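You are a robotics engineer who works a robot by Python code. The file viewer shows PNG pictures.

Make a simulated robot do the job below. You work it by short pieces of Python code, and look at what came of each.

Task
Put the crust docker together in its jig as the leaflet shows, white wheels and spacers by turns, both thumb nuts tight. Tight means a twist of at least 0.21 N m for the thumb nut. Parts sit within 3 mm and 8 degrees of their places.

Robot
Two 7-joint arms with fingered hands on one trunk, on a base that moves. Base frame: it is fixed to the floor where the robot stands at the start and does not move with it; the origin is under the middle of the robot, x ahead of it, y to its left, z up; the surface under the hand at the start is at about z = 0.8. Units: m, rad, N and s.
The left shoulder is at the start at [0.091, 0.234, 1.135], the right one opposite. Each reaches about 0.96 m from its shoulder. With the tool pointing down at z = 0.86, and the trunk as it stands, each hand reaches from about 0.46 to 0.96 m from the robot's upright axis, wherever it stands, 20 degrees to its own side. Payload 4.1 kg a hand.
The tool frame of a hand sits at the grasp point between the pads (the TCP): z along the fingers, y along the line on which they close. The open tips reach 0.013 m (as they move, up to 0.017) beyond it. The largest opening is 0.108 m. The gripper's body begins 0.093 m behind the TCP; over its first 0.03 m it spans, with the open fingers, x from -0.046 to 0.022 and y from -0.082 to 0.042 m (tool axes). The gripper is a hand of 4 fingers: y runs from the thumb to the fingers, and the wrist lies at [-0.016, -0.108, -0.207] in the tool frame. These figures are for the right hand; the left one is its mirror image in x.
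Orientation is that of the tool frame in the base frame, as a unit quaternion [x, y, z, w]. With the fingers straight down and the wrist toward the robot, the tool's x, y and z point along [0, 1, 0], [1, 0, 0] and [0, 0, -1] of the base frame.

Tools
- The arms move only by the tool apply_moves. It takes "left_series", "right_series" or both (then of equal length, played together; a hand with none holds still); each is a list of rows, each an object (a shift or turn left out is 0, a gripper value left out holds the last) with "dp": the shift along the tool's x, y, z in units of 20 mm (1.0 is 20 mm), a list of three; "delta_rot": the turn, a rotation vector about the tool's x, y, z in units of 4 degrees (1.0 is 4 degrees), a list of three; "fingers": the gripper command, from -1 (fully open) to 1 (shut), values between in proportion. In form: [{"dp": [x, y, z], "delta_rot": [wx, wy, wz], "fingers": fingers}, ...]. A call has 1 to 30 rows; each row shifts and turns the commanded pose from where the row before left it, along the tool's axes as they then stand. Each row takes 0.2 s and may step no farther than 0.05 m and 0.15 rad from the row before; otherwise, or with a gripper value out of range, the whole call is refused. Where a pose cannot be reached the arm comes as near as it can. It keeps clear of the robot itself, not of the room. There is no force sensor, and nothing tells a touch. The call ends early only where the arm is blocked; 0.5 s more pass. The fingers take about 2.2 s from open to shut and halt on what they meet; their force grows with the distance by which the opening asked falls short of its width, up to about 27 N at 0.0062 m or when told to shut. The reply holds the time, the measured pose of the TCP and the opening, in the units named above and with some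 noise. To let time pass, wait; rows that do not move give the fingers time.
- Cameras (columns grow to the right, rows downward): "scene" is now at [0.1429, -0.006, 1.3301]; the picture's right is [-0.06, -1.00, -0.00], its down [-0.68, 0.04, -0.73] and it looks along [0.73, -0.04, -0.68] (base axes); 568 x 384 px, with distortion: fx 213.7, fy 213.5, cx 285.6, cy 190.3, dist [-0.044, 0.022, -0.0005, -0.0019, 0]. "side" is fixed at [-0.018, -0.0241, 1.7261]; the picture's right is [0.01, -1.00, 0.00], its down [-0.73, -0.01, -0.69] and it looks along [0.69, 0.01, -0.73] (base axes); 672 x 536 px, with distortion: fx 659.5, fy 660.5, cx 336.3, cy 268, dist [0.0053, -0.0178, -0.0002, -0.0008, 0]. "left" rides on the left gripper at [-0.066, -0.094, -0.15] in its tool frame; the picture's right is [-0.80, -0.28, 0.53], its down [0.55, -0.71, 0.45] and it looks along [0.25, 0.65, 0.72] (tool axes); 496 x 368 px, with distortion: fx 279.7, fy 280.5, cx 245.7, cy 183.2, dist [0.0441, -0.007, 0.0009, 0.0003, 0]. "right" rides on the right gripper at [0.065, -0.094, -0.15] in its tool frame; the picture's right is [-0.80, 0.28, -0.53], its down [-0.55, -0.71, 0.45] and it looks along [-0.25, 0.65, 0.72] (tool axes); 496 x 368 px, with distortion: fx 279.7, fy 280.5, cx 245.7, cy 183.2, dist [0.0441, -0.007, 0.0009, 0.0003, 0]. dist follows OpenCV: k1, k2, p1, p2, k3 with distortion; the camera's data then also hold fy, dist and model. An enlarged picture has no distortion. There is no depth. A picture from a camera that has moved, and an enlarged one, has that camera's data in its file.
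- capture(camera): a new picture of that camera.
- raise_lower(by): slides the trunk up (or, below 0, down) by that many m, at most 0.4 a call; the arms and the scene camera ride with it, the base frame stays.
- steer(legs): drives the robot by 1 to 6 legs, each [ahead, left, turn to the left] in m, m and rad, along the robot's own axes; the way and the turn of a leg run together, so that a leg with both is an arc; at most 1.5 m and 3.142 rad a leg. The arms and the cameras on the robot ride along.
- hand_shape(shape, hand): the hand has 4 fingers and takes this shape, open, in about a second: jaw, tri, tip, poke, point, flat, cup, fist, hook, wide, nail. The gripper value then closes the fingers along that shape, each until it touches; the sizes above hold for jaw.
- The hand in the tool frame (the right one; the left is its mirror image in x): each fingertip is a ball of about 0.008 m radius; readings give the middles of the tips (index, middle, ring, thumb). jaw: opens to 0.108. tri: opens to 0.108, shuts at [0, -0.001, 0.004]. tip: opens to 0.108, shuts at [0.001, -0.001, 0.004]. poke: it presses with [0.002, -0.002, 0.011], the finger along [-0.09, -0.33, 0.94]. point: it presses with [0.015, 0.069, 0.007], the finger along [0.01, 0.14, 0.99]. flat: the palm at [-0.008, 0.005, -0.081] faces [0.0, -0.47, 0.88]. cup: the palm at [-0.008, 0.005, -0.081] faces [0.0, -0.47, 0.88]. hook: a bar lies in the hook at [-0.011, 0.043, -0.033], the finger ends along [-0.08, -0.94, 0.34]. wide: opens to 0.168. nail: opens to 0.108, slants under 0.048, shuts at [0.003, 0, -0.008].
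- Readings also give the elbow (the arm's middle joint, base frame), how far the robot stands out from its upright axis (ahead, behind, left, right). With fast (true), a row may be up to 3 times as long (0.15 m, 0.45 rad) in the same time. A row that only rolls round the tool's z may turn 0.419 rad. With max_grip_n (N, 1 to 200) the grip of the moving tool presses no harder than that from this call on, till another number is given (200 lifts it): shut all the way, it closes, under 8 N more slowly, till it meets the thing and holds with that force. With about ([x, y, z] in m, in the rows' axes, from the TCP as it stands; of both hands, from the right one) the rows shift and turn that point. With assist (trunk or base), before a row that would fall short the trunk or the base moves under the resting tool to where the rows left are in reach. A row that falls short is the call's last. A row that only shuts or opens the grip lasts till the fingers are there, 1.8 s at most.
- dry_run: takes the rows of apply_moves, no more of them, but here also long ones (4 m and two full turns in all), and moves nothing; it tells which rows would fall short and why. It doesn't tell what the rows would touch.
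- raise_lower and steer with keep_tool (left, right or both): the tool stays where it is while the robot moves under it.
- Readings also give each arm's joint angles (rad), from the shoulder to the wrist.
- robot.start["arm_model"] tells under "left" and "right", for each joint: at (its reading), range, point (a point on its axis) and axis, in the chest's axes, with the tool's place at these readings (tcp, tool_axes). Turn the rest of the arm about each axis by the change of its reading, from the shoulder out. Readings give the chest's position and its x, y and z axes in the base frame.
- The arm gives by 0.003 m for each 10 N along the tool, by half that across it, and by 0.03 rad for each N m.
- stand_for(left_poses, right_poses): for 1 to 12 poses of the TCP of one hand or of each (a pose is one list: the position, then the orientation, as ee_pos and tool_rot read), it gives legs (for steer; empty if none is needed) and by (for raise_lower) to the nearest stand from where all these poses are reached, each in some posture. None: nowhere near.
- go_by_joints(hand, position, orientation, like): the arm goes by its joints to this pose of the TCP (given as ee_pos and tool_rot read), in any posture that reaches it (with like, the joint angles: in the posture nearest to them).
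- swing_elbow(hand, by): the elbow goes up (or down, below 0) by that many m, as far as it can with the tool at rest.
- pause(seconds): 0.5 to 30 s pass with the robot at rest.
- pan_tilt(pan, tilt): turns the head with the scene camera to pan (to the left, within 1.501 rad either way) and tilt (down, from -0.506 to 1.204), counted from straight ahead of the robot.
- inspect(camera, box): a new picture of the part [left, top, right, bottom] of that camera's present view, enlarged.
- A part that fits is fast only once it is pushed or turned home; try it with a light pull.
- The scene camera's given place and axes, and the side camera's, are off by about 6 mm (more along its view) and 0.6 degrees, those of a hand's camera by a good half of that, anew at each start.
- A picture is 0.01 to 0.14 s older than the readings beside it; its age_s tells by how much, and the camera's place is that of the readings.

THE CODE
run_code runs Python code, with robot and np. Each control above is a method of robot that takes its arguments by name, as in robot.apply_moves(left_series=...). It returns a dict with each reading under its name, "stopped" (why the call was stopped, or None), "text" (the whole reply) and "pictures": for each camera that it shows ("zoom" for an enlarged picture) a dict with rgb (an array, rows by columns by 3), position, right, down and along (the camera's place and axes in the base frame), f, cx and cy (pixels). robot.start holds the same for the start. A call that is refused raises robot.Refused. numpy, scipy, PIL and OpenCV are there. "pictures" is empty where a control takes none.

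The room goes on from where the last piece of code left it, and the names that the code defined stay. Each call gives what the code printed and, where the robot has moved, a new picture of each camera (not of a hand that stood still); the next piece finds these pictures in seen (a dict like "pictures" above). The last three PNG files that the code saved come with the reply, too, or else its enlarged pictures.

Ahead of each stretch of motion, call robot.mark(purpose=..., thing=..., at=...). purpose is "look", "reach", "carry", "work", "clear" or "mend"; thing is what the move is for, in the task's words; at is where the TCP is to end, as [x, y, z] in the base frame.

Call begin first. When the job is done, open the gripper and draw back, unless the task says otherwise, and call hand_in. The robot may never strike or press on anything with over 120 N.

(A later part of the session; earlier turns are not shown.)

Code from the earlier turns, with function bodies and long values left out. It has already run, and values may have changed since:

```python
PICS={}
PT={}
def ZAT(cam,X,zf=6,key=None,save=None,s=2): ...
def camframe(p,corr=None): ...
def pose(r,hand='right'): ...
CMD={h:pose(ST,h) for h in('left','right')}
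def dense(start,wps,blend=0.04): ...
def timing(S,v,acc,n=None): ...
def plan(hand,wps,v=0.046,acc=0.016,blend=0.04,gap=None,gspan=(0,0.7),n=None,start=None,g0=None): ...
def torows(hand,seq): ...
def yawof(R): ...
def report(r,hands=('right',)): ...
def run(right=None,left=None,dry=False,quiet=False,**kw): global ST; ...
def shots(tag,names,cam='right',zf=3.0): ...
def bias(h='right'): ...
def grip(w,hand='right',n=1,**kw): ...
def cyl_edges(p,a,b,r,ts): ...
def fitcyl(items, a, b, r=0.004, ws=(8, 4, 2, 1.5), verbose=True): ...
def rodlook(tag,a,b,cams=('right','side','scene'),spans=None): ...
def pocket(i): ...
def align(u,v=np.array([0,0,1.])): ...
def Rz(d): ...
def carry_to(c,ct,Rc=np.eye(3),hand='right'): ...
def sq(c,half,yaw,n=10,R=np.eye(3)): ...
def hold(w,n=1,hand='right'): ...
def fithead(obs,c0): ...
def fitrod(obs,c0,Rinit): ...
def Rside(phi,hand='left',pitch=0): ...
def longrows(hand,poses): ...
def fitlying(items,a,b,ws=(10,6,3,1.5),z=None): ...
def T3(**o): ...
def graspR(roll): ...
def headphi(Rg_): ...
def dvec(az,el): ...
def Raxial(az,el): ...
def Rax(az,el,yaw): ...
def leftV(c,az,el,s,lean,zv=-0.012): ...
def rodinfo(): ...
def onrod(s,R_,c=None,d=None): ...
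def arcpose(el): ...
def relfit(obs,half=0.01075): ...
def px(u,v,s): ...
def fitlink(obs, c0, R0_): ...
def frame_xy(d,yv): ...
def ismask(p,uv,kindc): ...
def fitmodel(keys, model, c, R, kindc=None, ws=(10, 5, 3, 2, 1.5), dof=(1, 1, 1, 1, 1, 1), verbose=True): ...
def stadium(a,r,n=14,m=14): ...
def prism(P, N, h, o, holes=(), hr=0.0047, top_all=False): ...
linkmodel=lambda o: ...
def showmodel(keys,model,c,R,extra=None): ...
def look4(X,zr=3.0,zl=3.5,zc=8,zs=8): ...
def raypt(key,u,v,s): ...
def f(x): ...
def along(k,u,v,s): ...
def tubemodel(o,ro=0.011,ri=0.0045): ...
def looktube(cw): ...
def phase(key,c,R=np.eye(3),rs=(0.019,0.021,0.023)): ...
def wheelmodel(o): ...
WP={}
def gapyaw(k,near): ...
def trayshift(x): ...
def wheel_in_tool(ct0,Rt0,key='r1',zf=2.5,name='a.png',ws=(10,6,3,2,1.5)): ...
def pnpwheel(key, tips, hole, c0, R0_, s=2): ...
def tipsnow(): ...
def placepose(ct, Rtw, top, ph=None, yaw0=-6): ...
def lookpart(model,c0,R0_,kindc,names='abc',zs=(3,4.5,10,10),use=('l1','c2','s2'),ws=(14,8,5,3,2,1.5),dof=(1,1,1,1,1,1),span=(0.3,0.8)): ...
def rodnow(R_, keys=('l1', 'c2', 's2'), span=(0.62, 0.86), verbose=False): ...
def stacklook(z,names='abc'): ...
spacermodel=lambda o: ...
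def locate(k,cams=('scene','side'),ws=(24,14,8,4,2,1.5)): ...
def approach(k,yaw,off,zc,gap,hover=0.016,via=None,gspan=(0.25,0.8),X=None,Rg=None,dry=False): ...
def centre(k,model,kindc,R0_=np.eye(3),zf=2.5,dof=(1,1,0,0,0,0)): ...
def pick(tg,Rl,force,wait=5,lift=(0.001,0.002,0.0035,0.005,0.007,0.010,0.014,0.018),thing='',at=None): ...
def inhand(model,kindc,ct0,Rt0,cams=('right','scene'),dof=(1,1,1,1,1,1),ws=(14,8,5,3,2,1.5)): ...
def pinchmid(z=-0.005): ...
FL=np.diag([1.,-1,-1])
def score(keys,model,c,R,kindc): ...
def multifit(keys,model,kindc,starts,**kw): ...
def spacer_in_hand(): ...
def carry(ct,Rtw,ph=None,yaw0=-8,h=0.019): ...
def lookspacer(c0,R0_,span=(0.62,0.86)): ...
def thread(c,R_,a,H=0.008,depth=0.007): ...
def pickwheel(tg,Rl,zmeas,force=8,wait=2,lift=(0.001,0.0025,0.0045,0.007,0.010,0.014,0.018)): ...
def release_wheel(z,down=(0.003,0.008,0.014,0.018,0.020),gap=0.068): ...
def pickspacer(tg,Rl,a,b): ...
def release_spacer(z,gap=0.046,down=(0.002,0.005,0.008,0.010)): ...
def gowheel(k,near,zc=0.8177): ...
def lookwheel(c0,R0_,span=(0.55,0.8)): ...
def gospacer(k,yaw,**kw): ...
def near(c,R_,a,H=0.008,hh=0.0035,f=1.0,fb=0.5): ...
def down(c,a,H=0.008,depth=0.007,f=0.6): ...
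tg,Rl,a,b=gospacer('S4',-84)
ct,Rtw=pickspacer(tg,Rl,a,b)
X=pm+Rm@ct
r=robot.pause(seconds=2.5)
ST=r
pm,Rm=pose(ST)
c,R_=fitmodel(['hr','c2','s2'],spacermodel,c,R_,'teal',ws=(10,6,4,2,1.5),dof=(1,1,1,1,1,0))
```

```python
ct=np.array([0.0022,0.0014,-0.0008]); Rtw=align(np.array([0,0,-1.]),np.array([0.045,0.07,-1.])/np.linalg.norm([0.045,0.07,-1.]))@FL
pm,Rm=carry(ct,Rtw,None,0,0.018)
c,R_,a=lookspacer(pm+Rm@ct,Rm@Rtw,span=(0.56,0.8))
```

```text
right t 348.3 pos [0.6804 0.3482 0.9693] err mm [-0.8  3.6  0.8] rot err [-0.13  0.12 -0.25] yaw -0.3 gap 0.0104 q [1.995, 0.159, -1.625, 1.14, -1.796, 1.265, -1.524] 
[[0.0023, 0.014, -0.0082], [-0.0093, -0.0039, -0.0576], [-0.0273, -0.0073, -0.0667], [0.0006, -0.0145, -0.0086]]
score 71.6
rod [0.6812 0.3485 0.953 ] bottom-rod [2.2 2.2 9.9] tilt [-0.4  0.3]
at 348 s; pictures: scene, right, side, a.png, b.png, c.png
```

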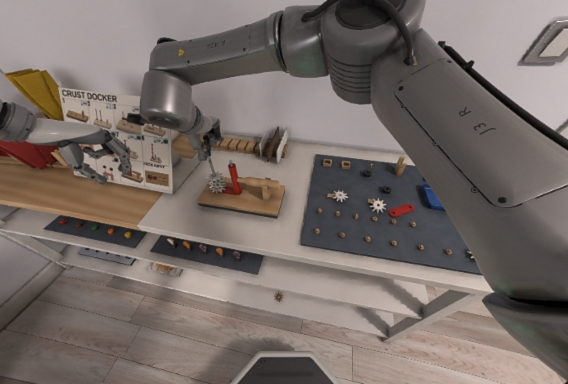

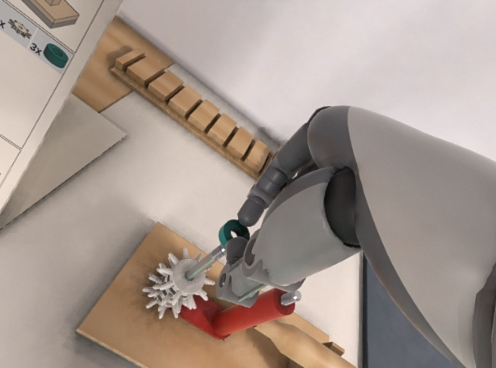

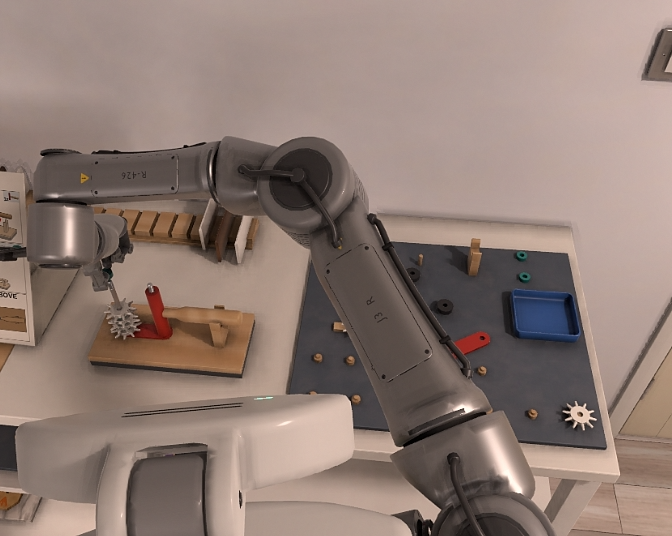

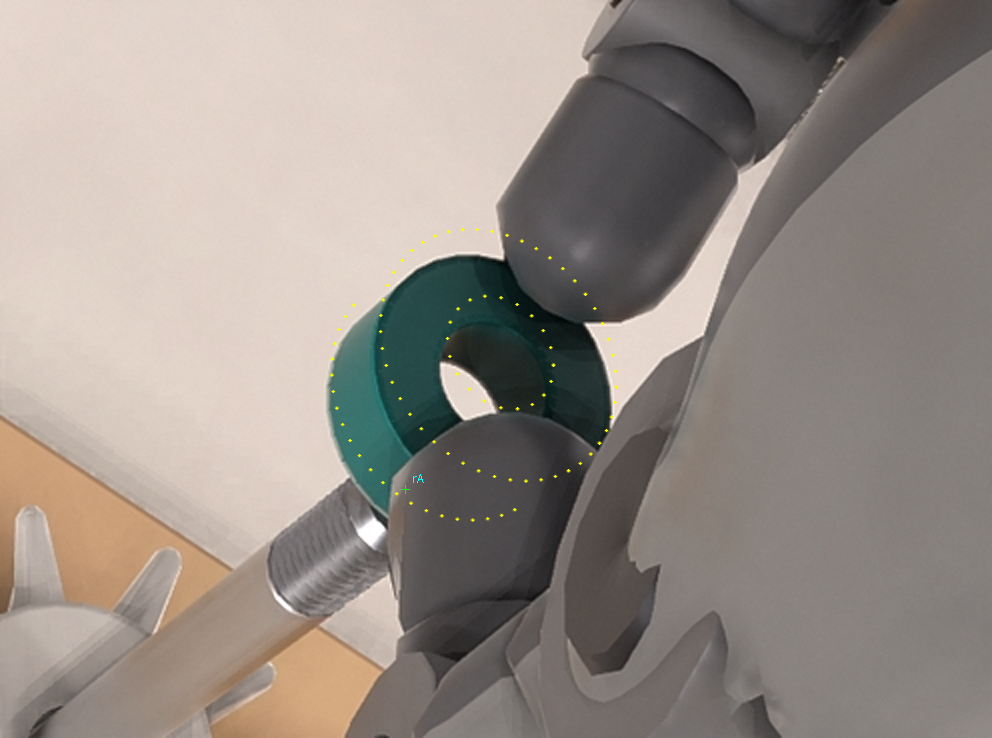

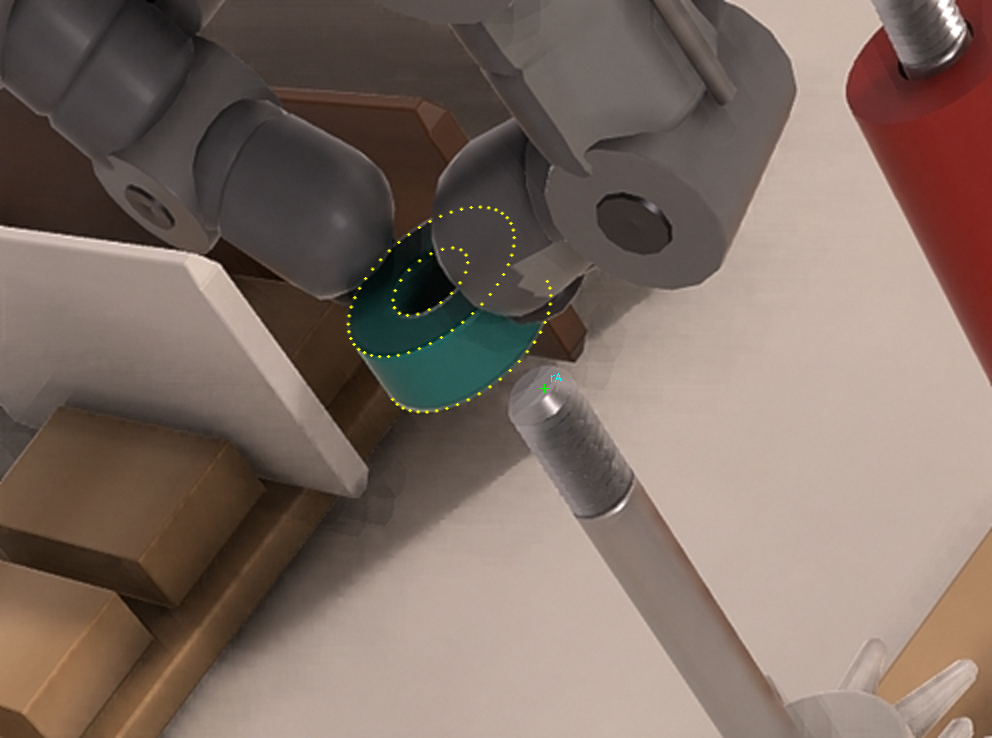

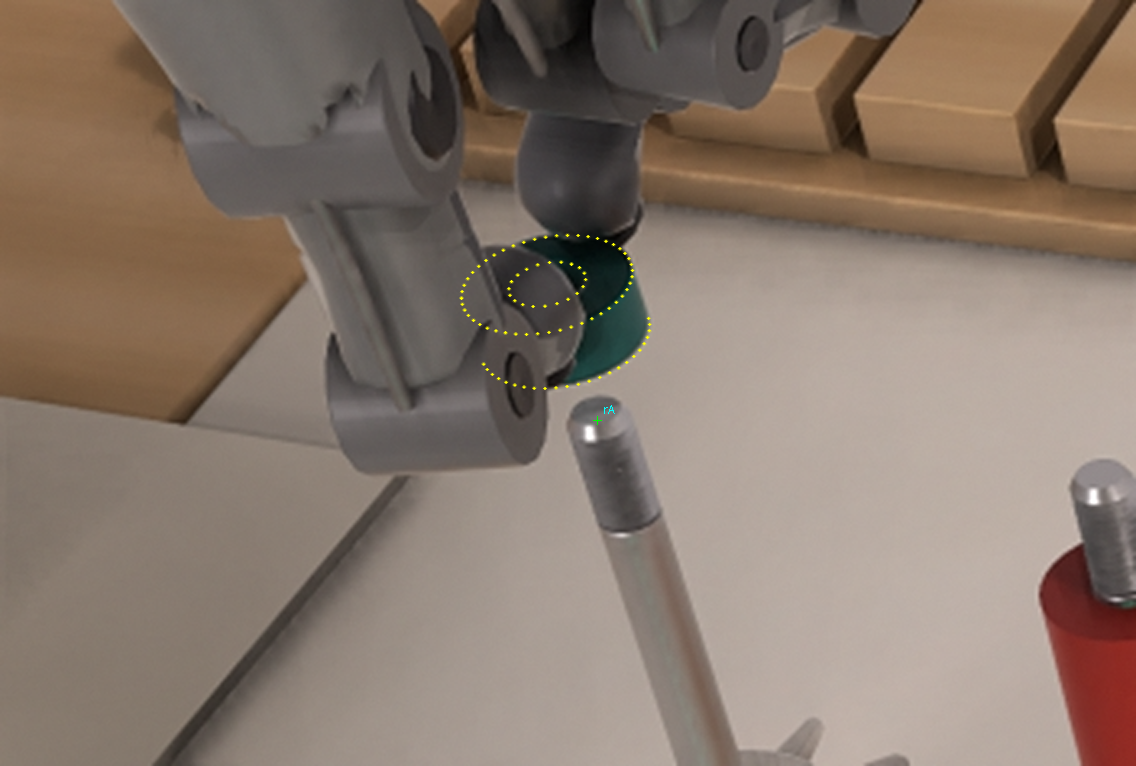

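```python
c1,R1=near(c,R_,a,f=0.5,fb=0.3)
c,R_,a=lookspacer(c1,R1,span=(0.56,0.8))
if np.linalg.norm((c-a)[:2])<0.0013:
    c1=down(c,a,depth=0.0075); c,R_,a=lookspacer(c1,R_,span=(0.56,0.8))
```

```text
right t 349.4 pos [0.6783 0.3457 0.963 ] err mm [-1.2  2.6  0.9] rot err [-0.29 -0.08 -0.24] yaw -0.3 gap 0.0104 q [1.99, 0.159, -1.63, 1.157, -1.803, 1.262, -1.504] 
score 70.6
rod [0.681  0.3485 0.953 ] bottom-rod [-0.2  0.3  3.7] tilt [-0.3  0.1]
right t 350.9 pos [0.6783 0.3442 0.9522] err mm [-1.3  1.2  1.2] rot err [-0.45 -0.08 -0.33] yaw -0.4 gap 0.0104 q [1.976, 0.154, -1.641, 1.162, -1.817, 1.251, -1.491] 
[[0.0023, 0.014, -0.0082], [-0.0093, -0.0039, -0.0576], [-0.0273, -0.0073, -0.0667], [0.0006, -0.0145, -0.0086]]
score 69.9
rod [0.681  0.3485 0.953 ] bottom-rod [ 0.  -0.8 -8.1] tilt [-0.3  0.4]
at 351 s; pictures: scene, right, side, a.png, b.png, c.png
```

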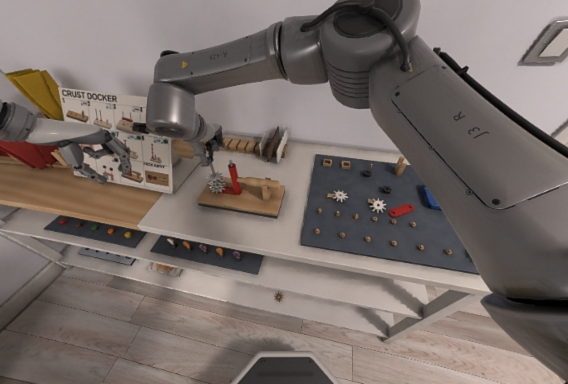

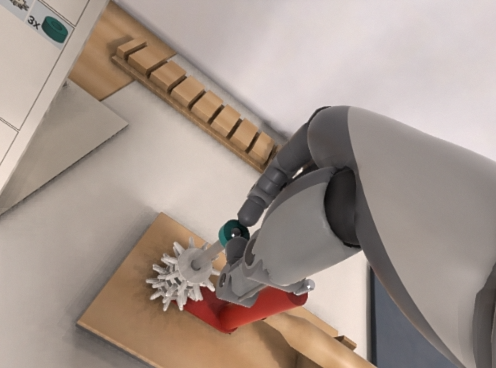

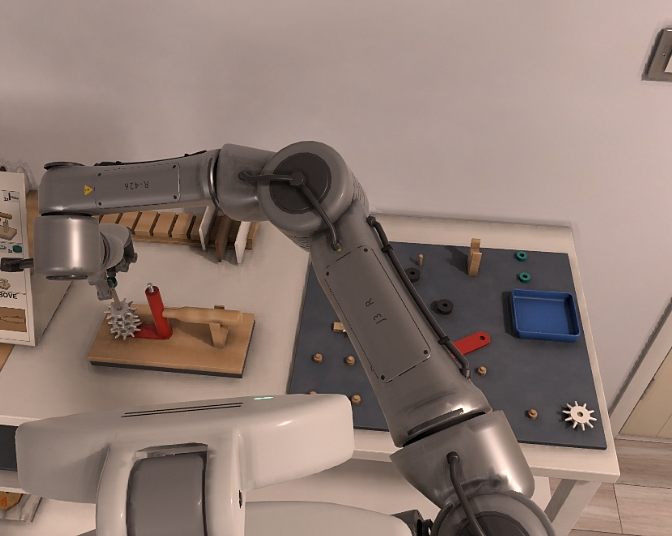

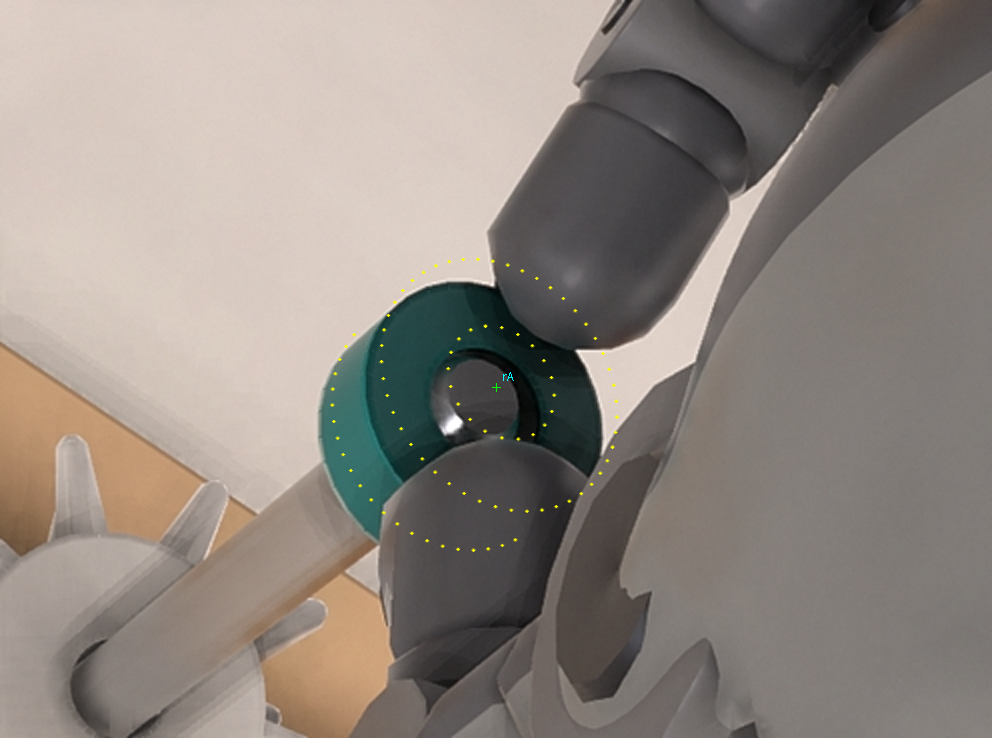

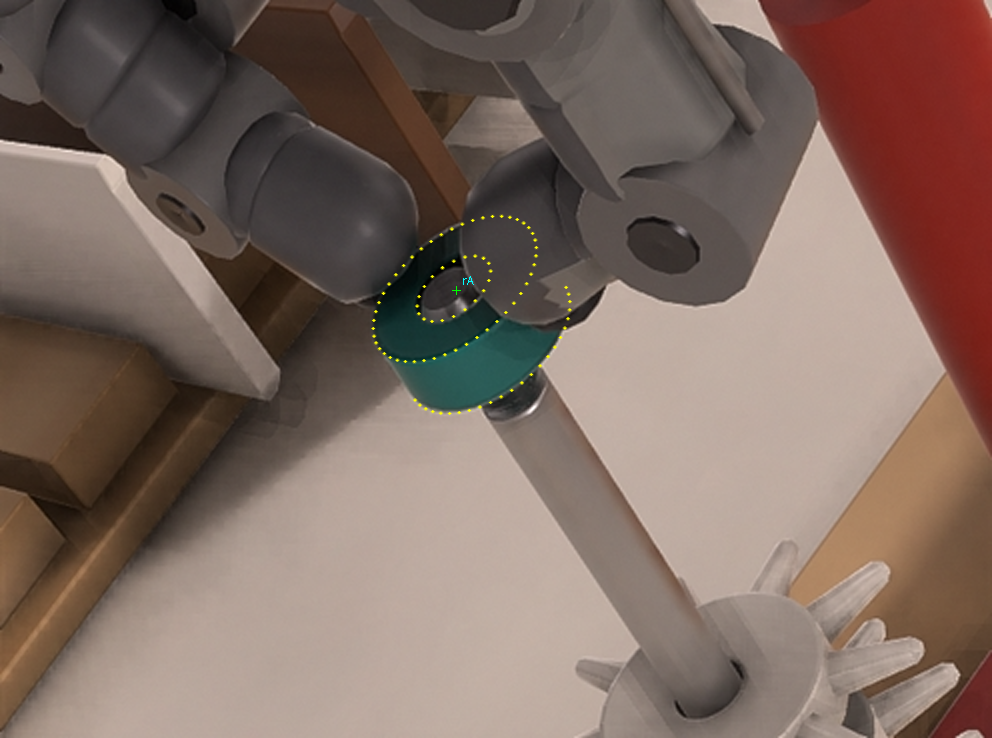

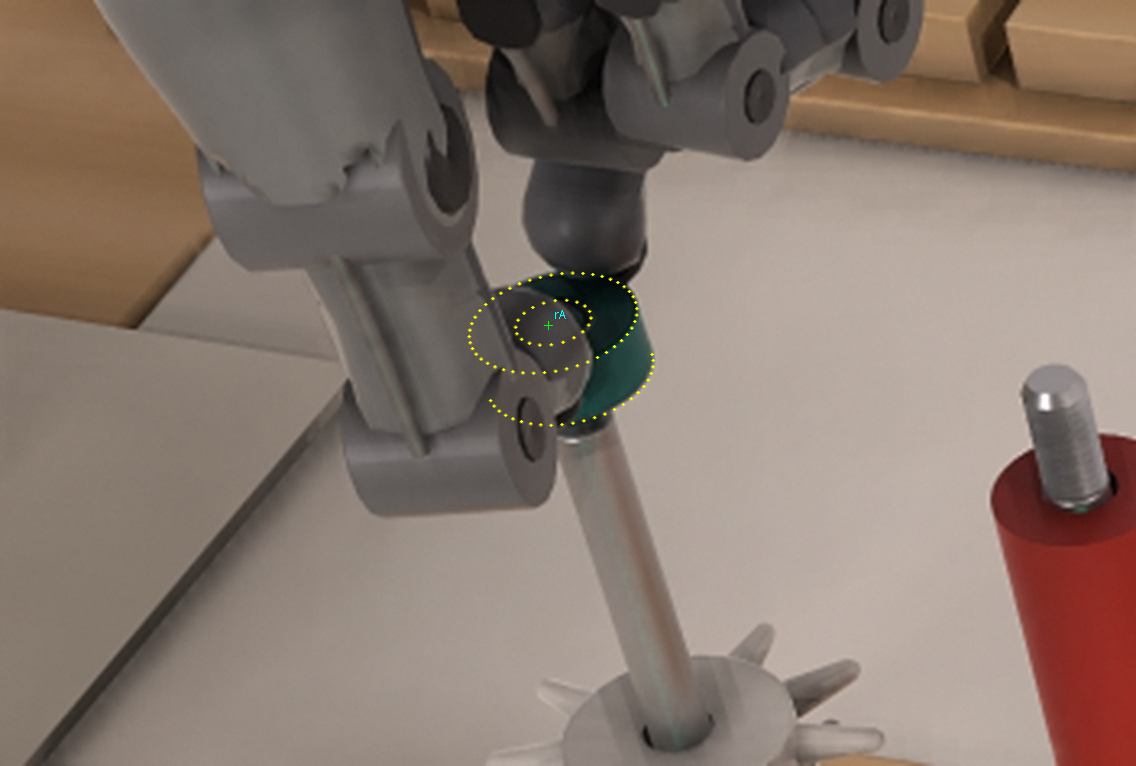

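```python
o=locate('W6',cams=('side',)); print(PT['W6'],WP['W6'][1])
release_spacer(0.895,down=(0.002,0.004,0.006,0.007))
```

```text
W6 sideW6 [ 0.5292 -0.3953  0.8256] [-0.1  0.2  0. ] 1.4
[ 0.5293 -0.3955  0.8256] 1.505626351578803
right t 352.2 pos [0.6776 0.3443 0.9443] err mm [-2.   1.3  0.3] rot err [-0.45 -0.08 -0.41] yaw -0.5 gap 0.0104 q [1.969, 0.145, -1.648, 1.159, -1.824, 1.246, -1.484] 
[[0.0023, 0.014, -0.0082], [-0.0093, -0.0039, -0.0576], [-0.0273, -0.0073, -0.0667], [0.0006, -0.0145, -0.0086]]
right t 353.8 pos [0.6777 0.3443 0.9445] err mm [-1.9  1.3  0.5] rot err [-0.45 -0.08 -0.41] yaw -0.5 gap 0.0458 q [1.969, 0.145, -1.648, 1.159, -1.824, 1.246, -1.484] 
[[0.0002, 0.0313, -0.0073], [-0.0087, -0.0036, -0.0514], [-0.0272, -0.0075, -0.0601], [-0.0016, -0.0312, -0.0096]]
c [0.6815 0.3483 0.894 ] n [('left', 74), ('scene', 76), ('side', 70)] med res 0.23
at 354 s; pictures: scene, right, side, a.png, b.png
```

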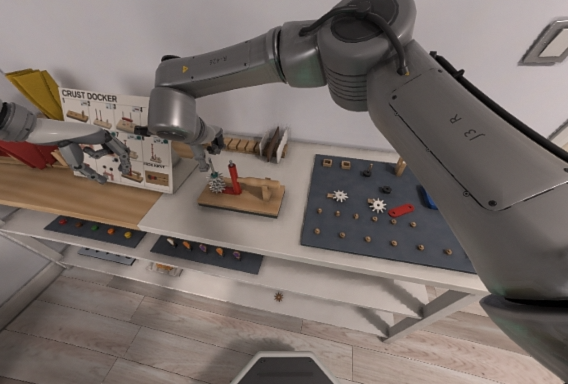

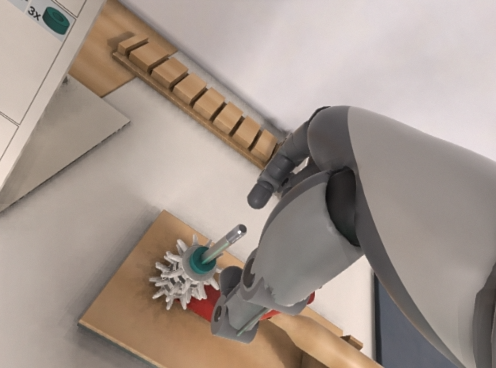

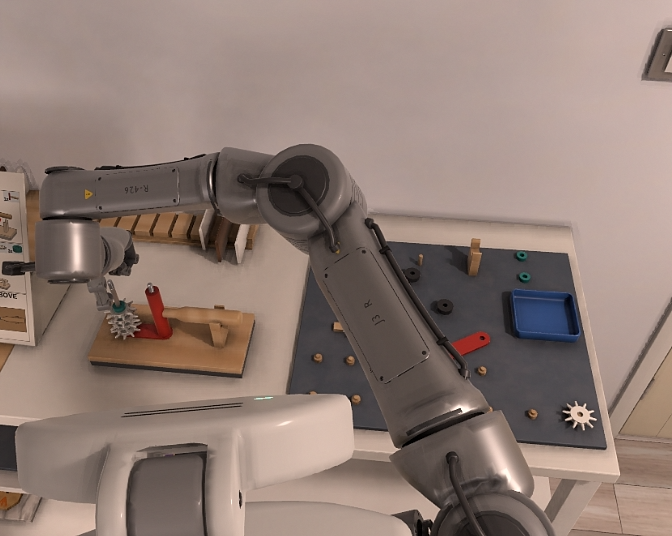

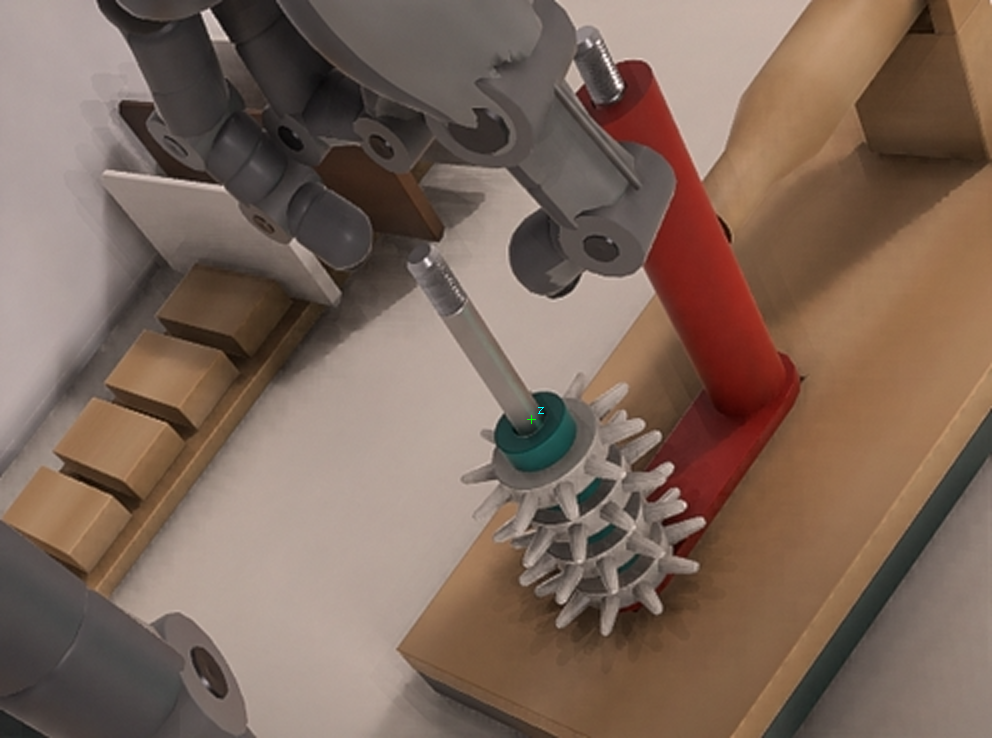

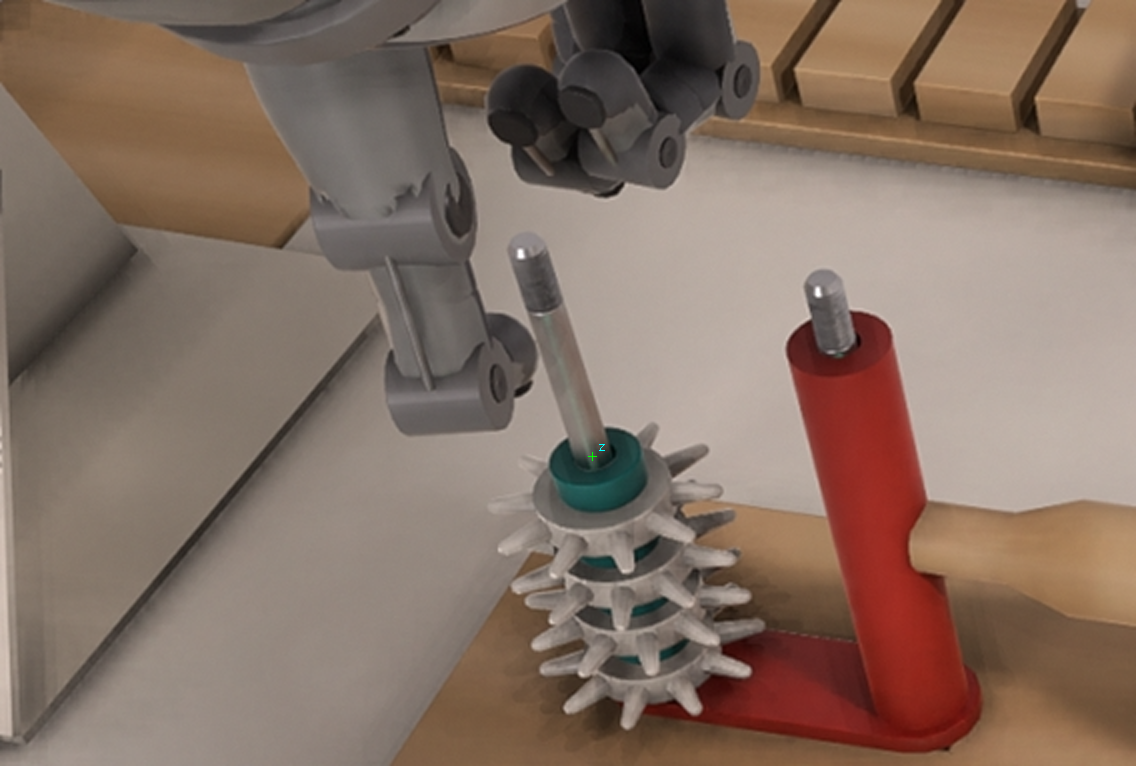

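```python
PT['W6']=np.array([0.5293,-0.3953,0.8256])
r=robot.dry_run(right_series=longrows('right',[(CMD['right'][0]+[0,0,0.06],CMD['right'][1]),(PT['W6']+[0,0,0.13],-17.5),(PT['W6']+[0,0,-0.01],-17.5)])); print(r['text'])
if 'every row' in r['text']: tg,Rl,a,b=gowheel('W6',-17,0.8180)
```

```text
every row is in reach
right fingertips at the last pose, as now bent (base frame): [[0.557, -0.402, 0.824], [0.521, -0.4, 0.868], [0.511, -0.416, 0.877], [0.496, -0.385, 0.826]]
right t 359.3 pos [ 0.529  -0.3942  0.8343] err mm [-2.6  2.4  2.1] rot err [ 0.09  0.07 -0.07] yaw -17.6 gap 0.0459 q [1.717, 2.07, -2.168, 2.257, -2.313, 0.78, -1.847] 
[[0.0002, 0.0313, -0.0073], [-0.0087, -0.0036, -0.0514], [-0.0272, -0.0075, -0.0601], [-0.0016, -0.0312, -0.0096]]
c [ 0.5308 -0.3965  0.8256] n [('right', 111)] med res 0.23
in tool by hand cam [-1.6  2.5  8.7] by FK [-1.   0.6  8.7]
at 359 s; pictures: scene, right, side, a.png
```

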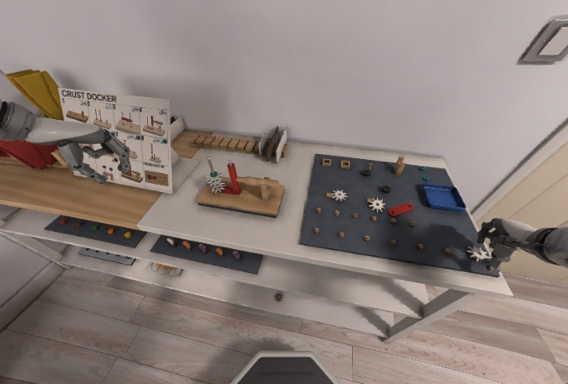

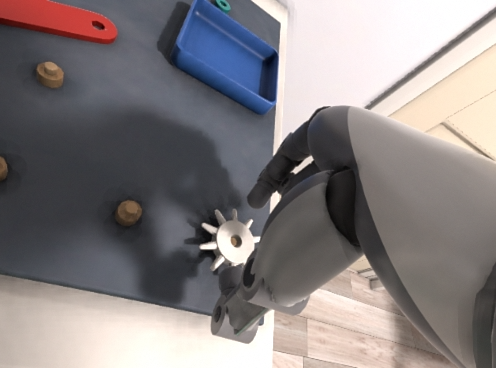

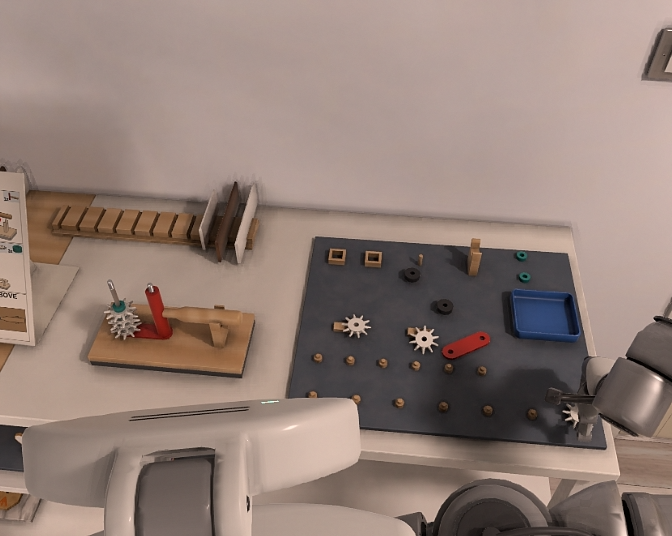

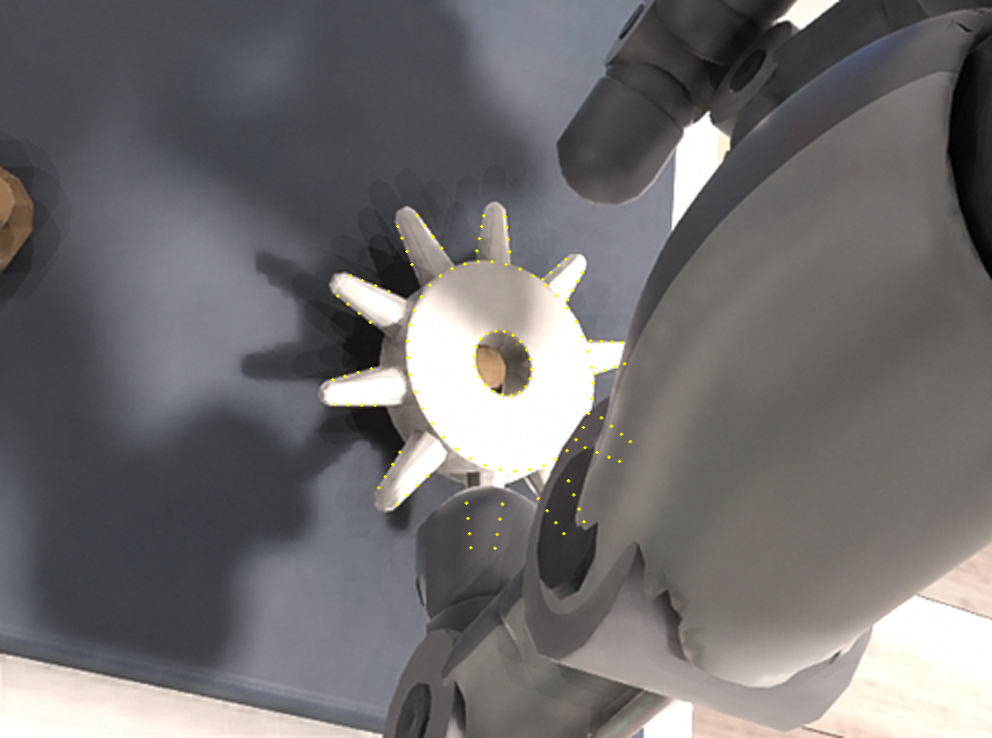

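```python
pm,Rm=pose(ST)
for i in range(3):
    p=ZAT('right',[PT['W6']],3.2,'r1')
    c,R_=fitmodel(['r1'],wheelmodel,PT['W6']+[0.001,-0.001,0],Rz(1.4),'white',ws=(8,5,3,2,1.5),dof=(1,1,1,0,0,1),verbose=False)
    o,Rc_=camframe(p)[0],None
    print((Rm.T@(c-pm)*1000).round(1), 'cam in tool',(Rm.T@(o-pm)*1000).round(1))
```

```text
[-0.7  1.   6.2] cam in tool [  63.9  -93.4 -153.1]
[-0.7  1.   6.3] cam in tool [  63.9  -93.4 -153.1]
[-0.7  1.   6.3] cam in tool [  63.9  -93.4 -153.1]
at 359 s; pictures: 1164_zoom.png, 1166_zoom.png, 1168_zoom.png
```

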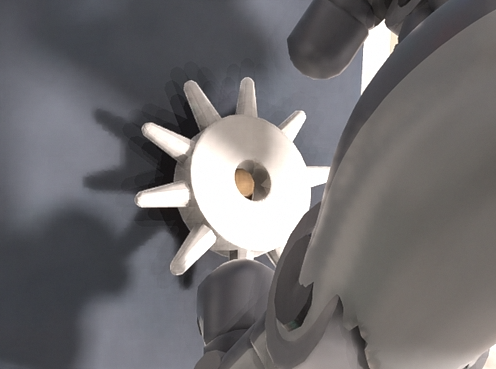

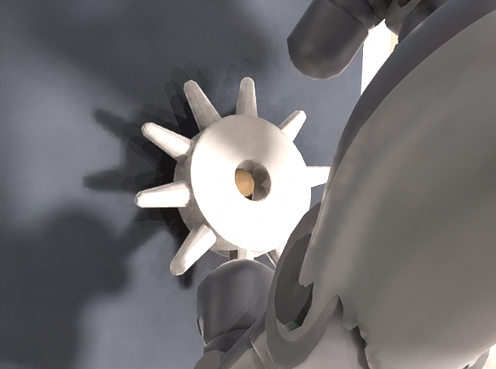

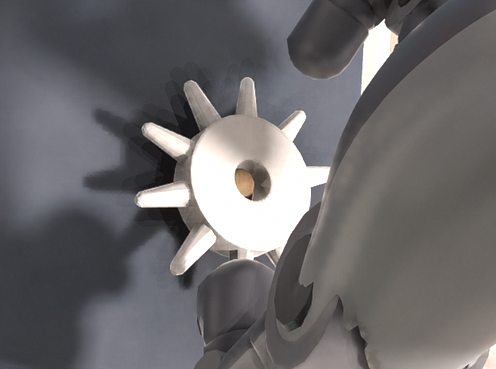

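```python
tg=tg+Rl@np.array([-0.0009,0.0012,0]); tg[2]=0.8163
r=pickwheel(tg,Rl,0.8180)
ct,Rtw=wheel_in_tool(np.array([-0.000,-0.006,-0.004]),Rl.T@Rz(WP['W6'][1]),zf=3.2)
```

```text
right t 360.6 pos [ 0.5297 -0.3967  0.8174] err mm [-2.8  1.1  1.1] rot err [ 0.09  0.07 -0.07] yaw -17.6 gap 0.0459 q [1.62, 2.019, -2.126, 2.251, -2.386, 0.75, -1.747] 
[[0.0002, 0.0313, -0.0073], [-0.0087, -0.0036, -0.0514], [-0.0272, -0.0075, -0.0601], [-0.0016, -0.0312, -0.0096]]
right t 361.7 pos [ 0.5295 -0.3954  0.8179] err mm [-3.   2.4  1.6] rot err [ 0.09  0.07 -0.07] yaw -17.6 gap 0.0278 q [1.62, 2.019, -2.126, 2.251, -2.384, 0.752, -1.749] 
[[0.0007, 0.0233, -0.0063], [-0.0087, -0.0036, -0.0514], [-0.0272, -0.0075, -0.0601], [-0.0009, -0.0246, -0.0079]]
right t 363.6 pos [ 0.53   -0.3961  0.8352] err mm [-2.5  1.7  0.9] rot err [ 0.09  0.07 -0.07] yaw -17.6 gap 0.0065 q [1.625, 2.061, -2.077, 2.257, -2.306, 0.77, -1.836] 
[[0.0021, 0.0168, -0.003], [-0.0087, -0.0036, -0.0514], [-0.0272, -0.0075, -0.0601], [-0.0006, -0.0228, -0.0059]]
c [ 0.5241 -0.3898  0.8454] n [('right', 83)] med res 0.12
wheel in tool mm [  4.2  -7.6 -10.2] normal (x,y) deg [7.2 6.4] world tilt [8.3 4.9]
at 364 s; pictures: scene, right, side, a.png
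```

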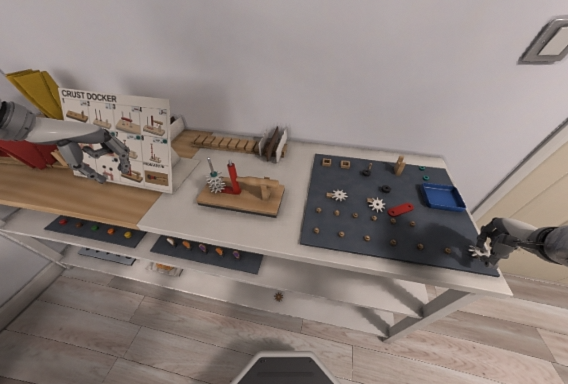

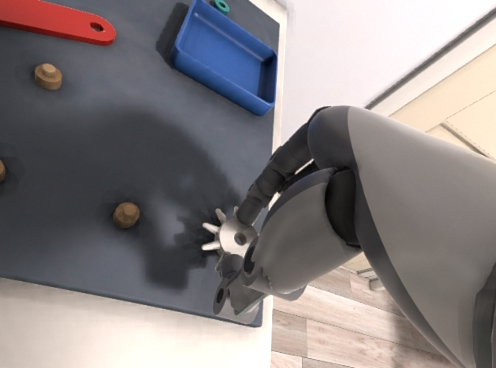

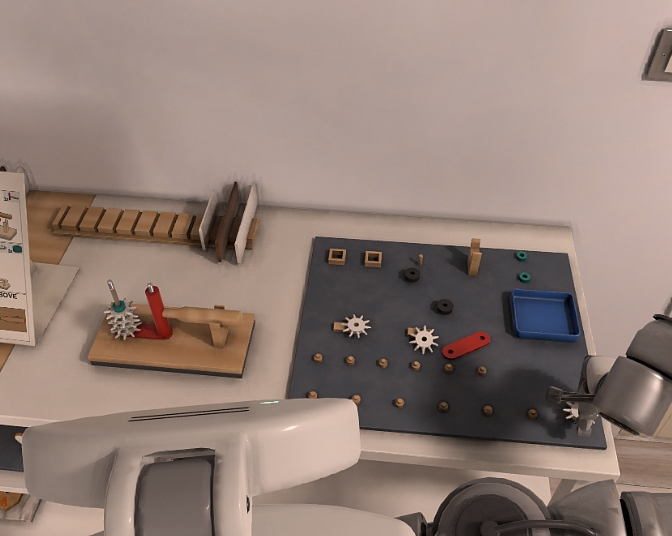

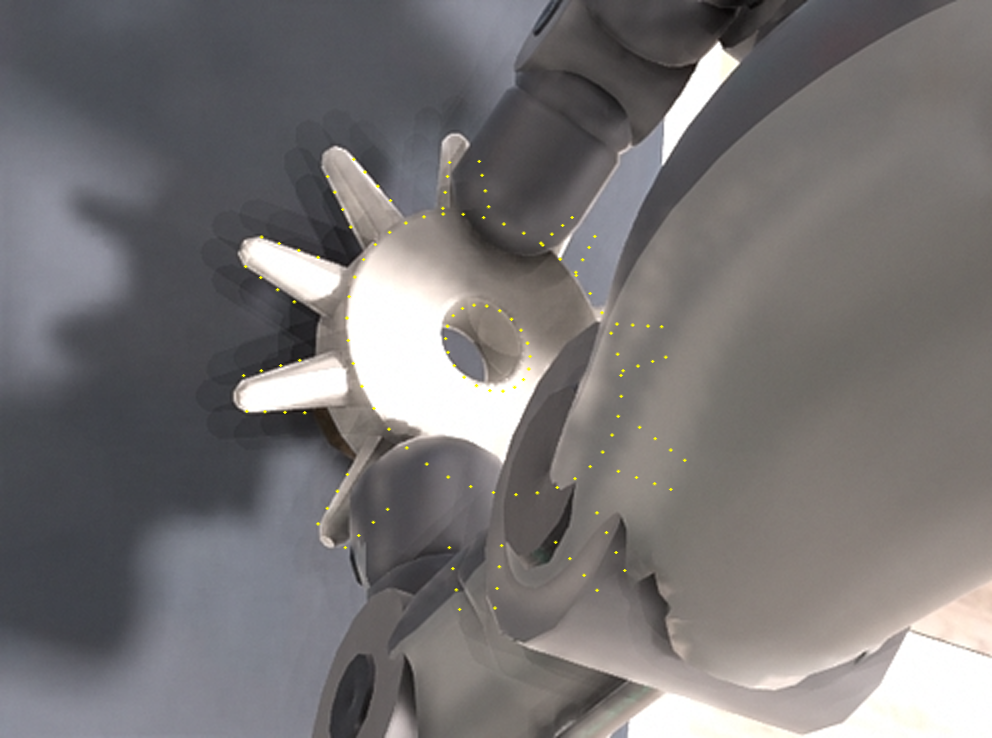

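```python
pm,Rm=pose(ST); X=pm+Rm@np.array([0.0005,-0.002,-0.003])
ZAT('right',[X],3.2,'r1'); ZAT('scene',[X],12,'c2'); ZAT('side',[X],12,'s2')
starts=[(pm+Rm@np.array([dx,dy,-0.003]),Rz(1.4)) for dx in(0,0.0015) for dy in(-0.001,-0.003)]
c,R_=multifit(['r1','c2'],wheelmodel,'white',starts,ws=(14,8,5,3,2,1.5),dof=(1,1,1,1,1,1)); showmodel(['r1','c2'],wheelmodel,c,R_)
ct,Rtw=Rm.T@(c-pm),Rm.T@R_; print((ct*1000).round(1),np.degrees(Rtw[:2,2]).round(1))
```

```text
score 120.6
[ 1.9 -2.6 -2.3] [5.2 2. ]
at 364 s; pictures: a.png, b.png
```

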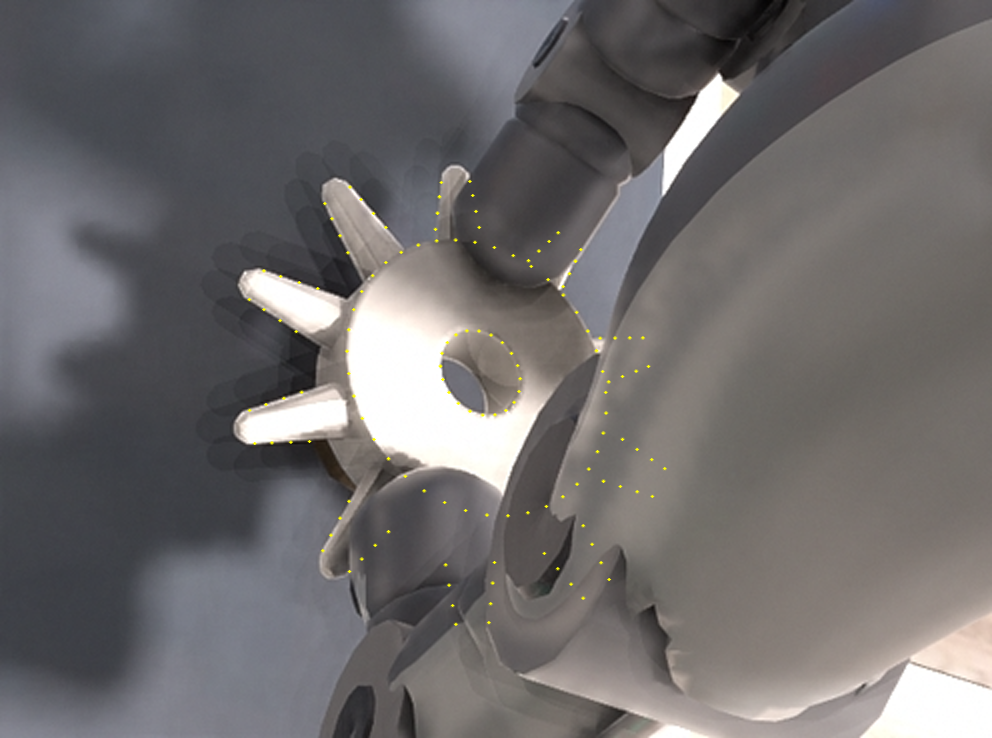

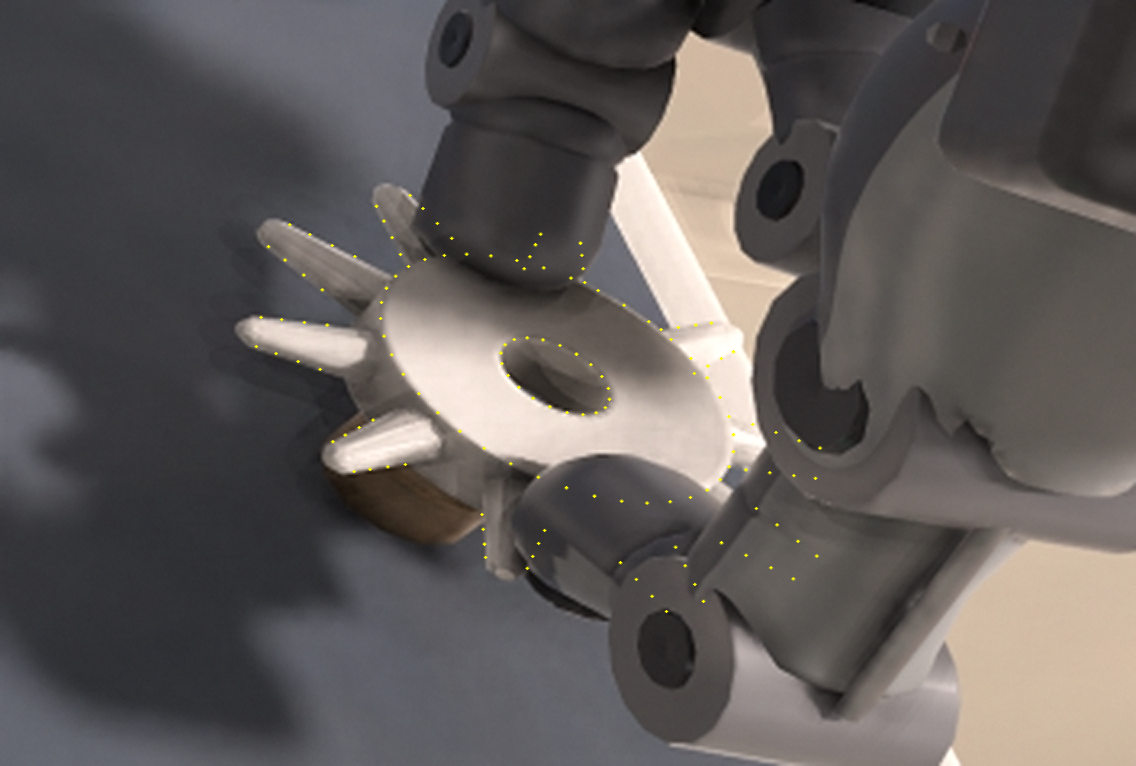

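```python
ct=ct+[-0.001,-0.0005,-0.0015]
pm,Rm=carry(ct,Rtw,12,-6,0.018)
c,R_,a=lookwheel(pm+Rm@ct,Rm@Rtw,span=(0.6,0.78))
```

```text
right t 369.6 pos [0.6849 0.3476 0.9676] err mm [-0.7  1.9  1.9] rot err [ 0.1   0.02 -0.06] yaw -9.2 gap 0.0065 q [1.93, 0.138, -1.527, 1.089, -1.857, 1.381, -1.429] 
[[0.0012, 0.0176, -0.0039], [-0.0095, -0.0035, -0.0635], [-0.0278, -0.0047, -0.0708], [-0.0004, -0.0209, -0.0063]]
c [0.6829 0.349  0.9707] n [('left', 112), ('scene', 110), ('side', 112)] med res 0.33
rod [0.6814 0.3487 0.953 ] bottom-rod [1.2 1.  9.7] tilt [ 2.3 -4.7] phase 9.252428412979219 in tool [ 1.4 -2.1 -3. ]
at 370 s; pictures: scene, right, side, a.png, b.png, c.png
```

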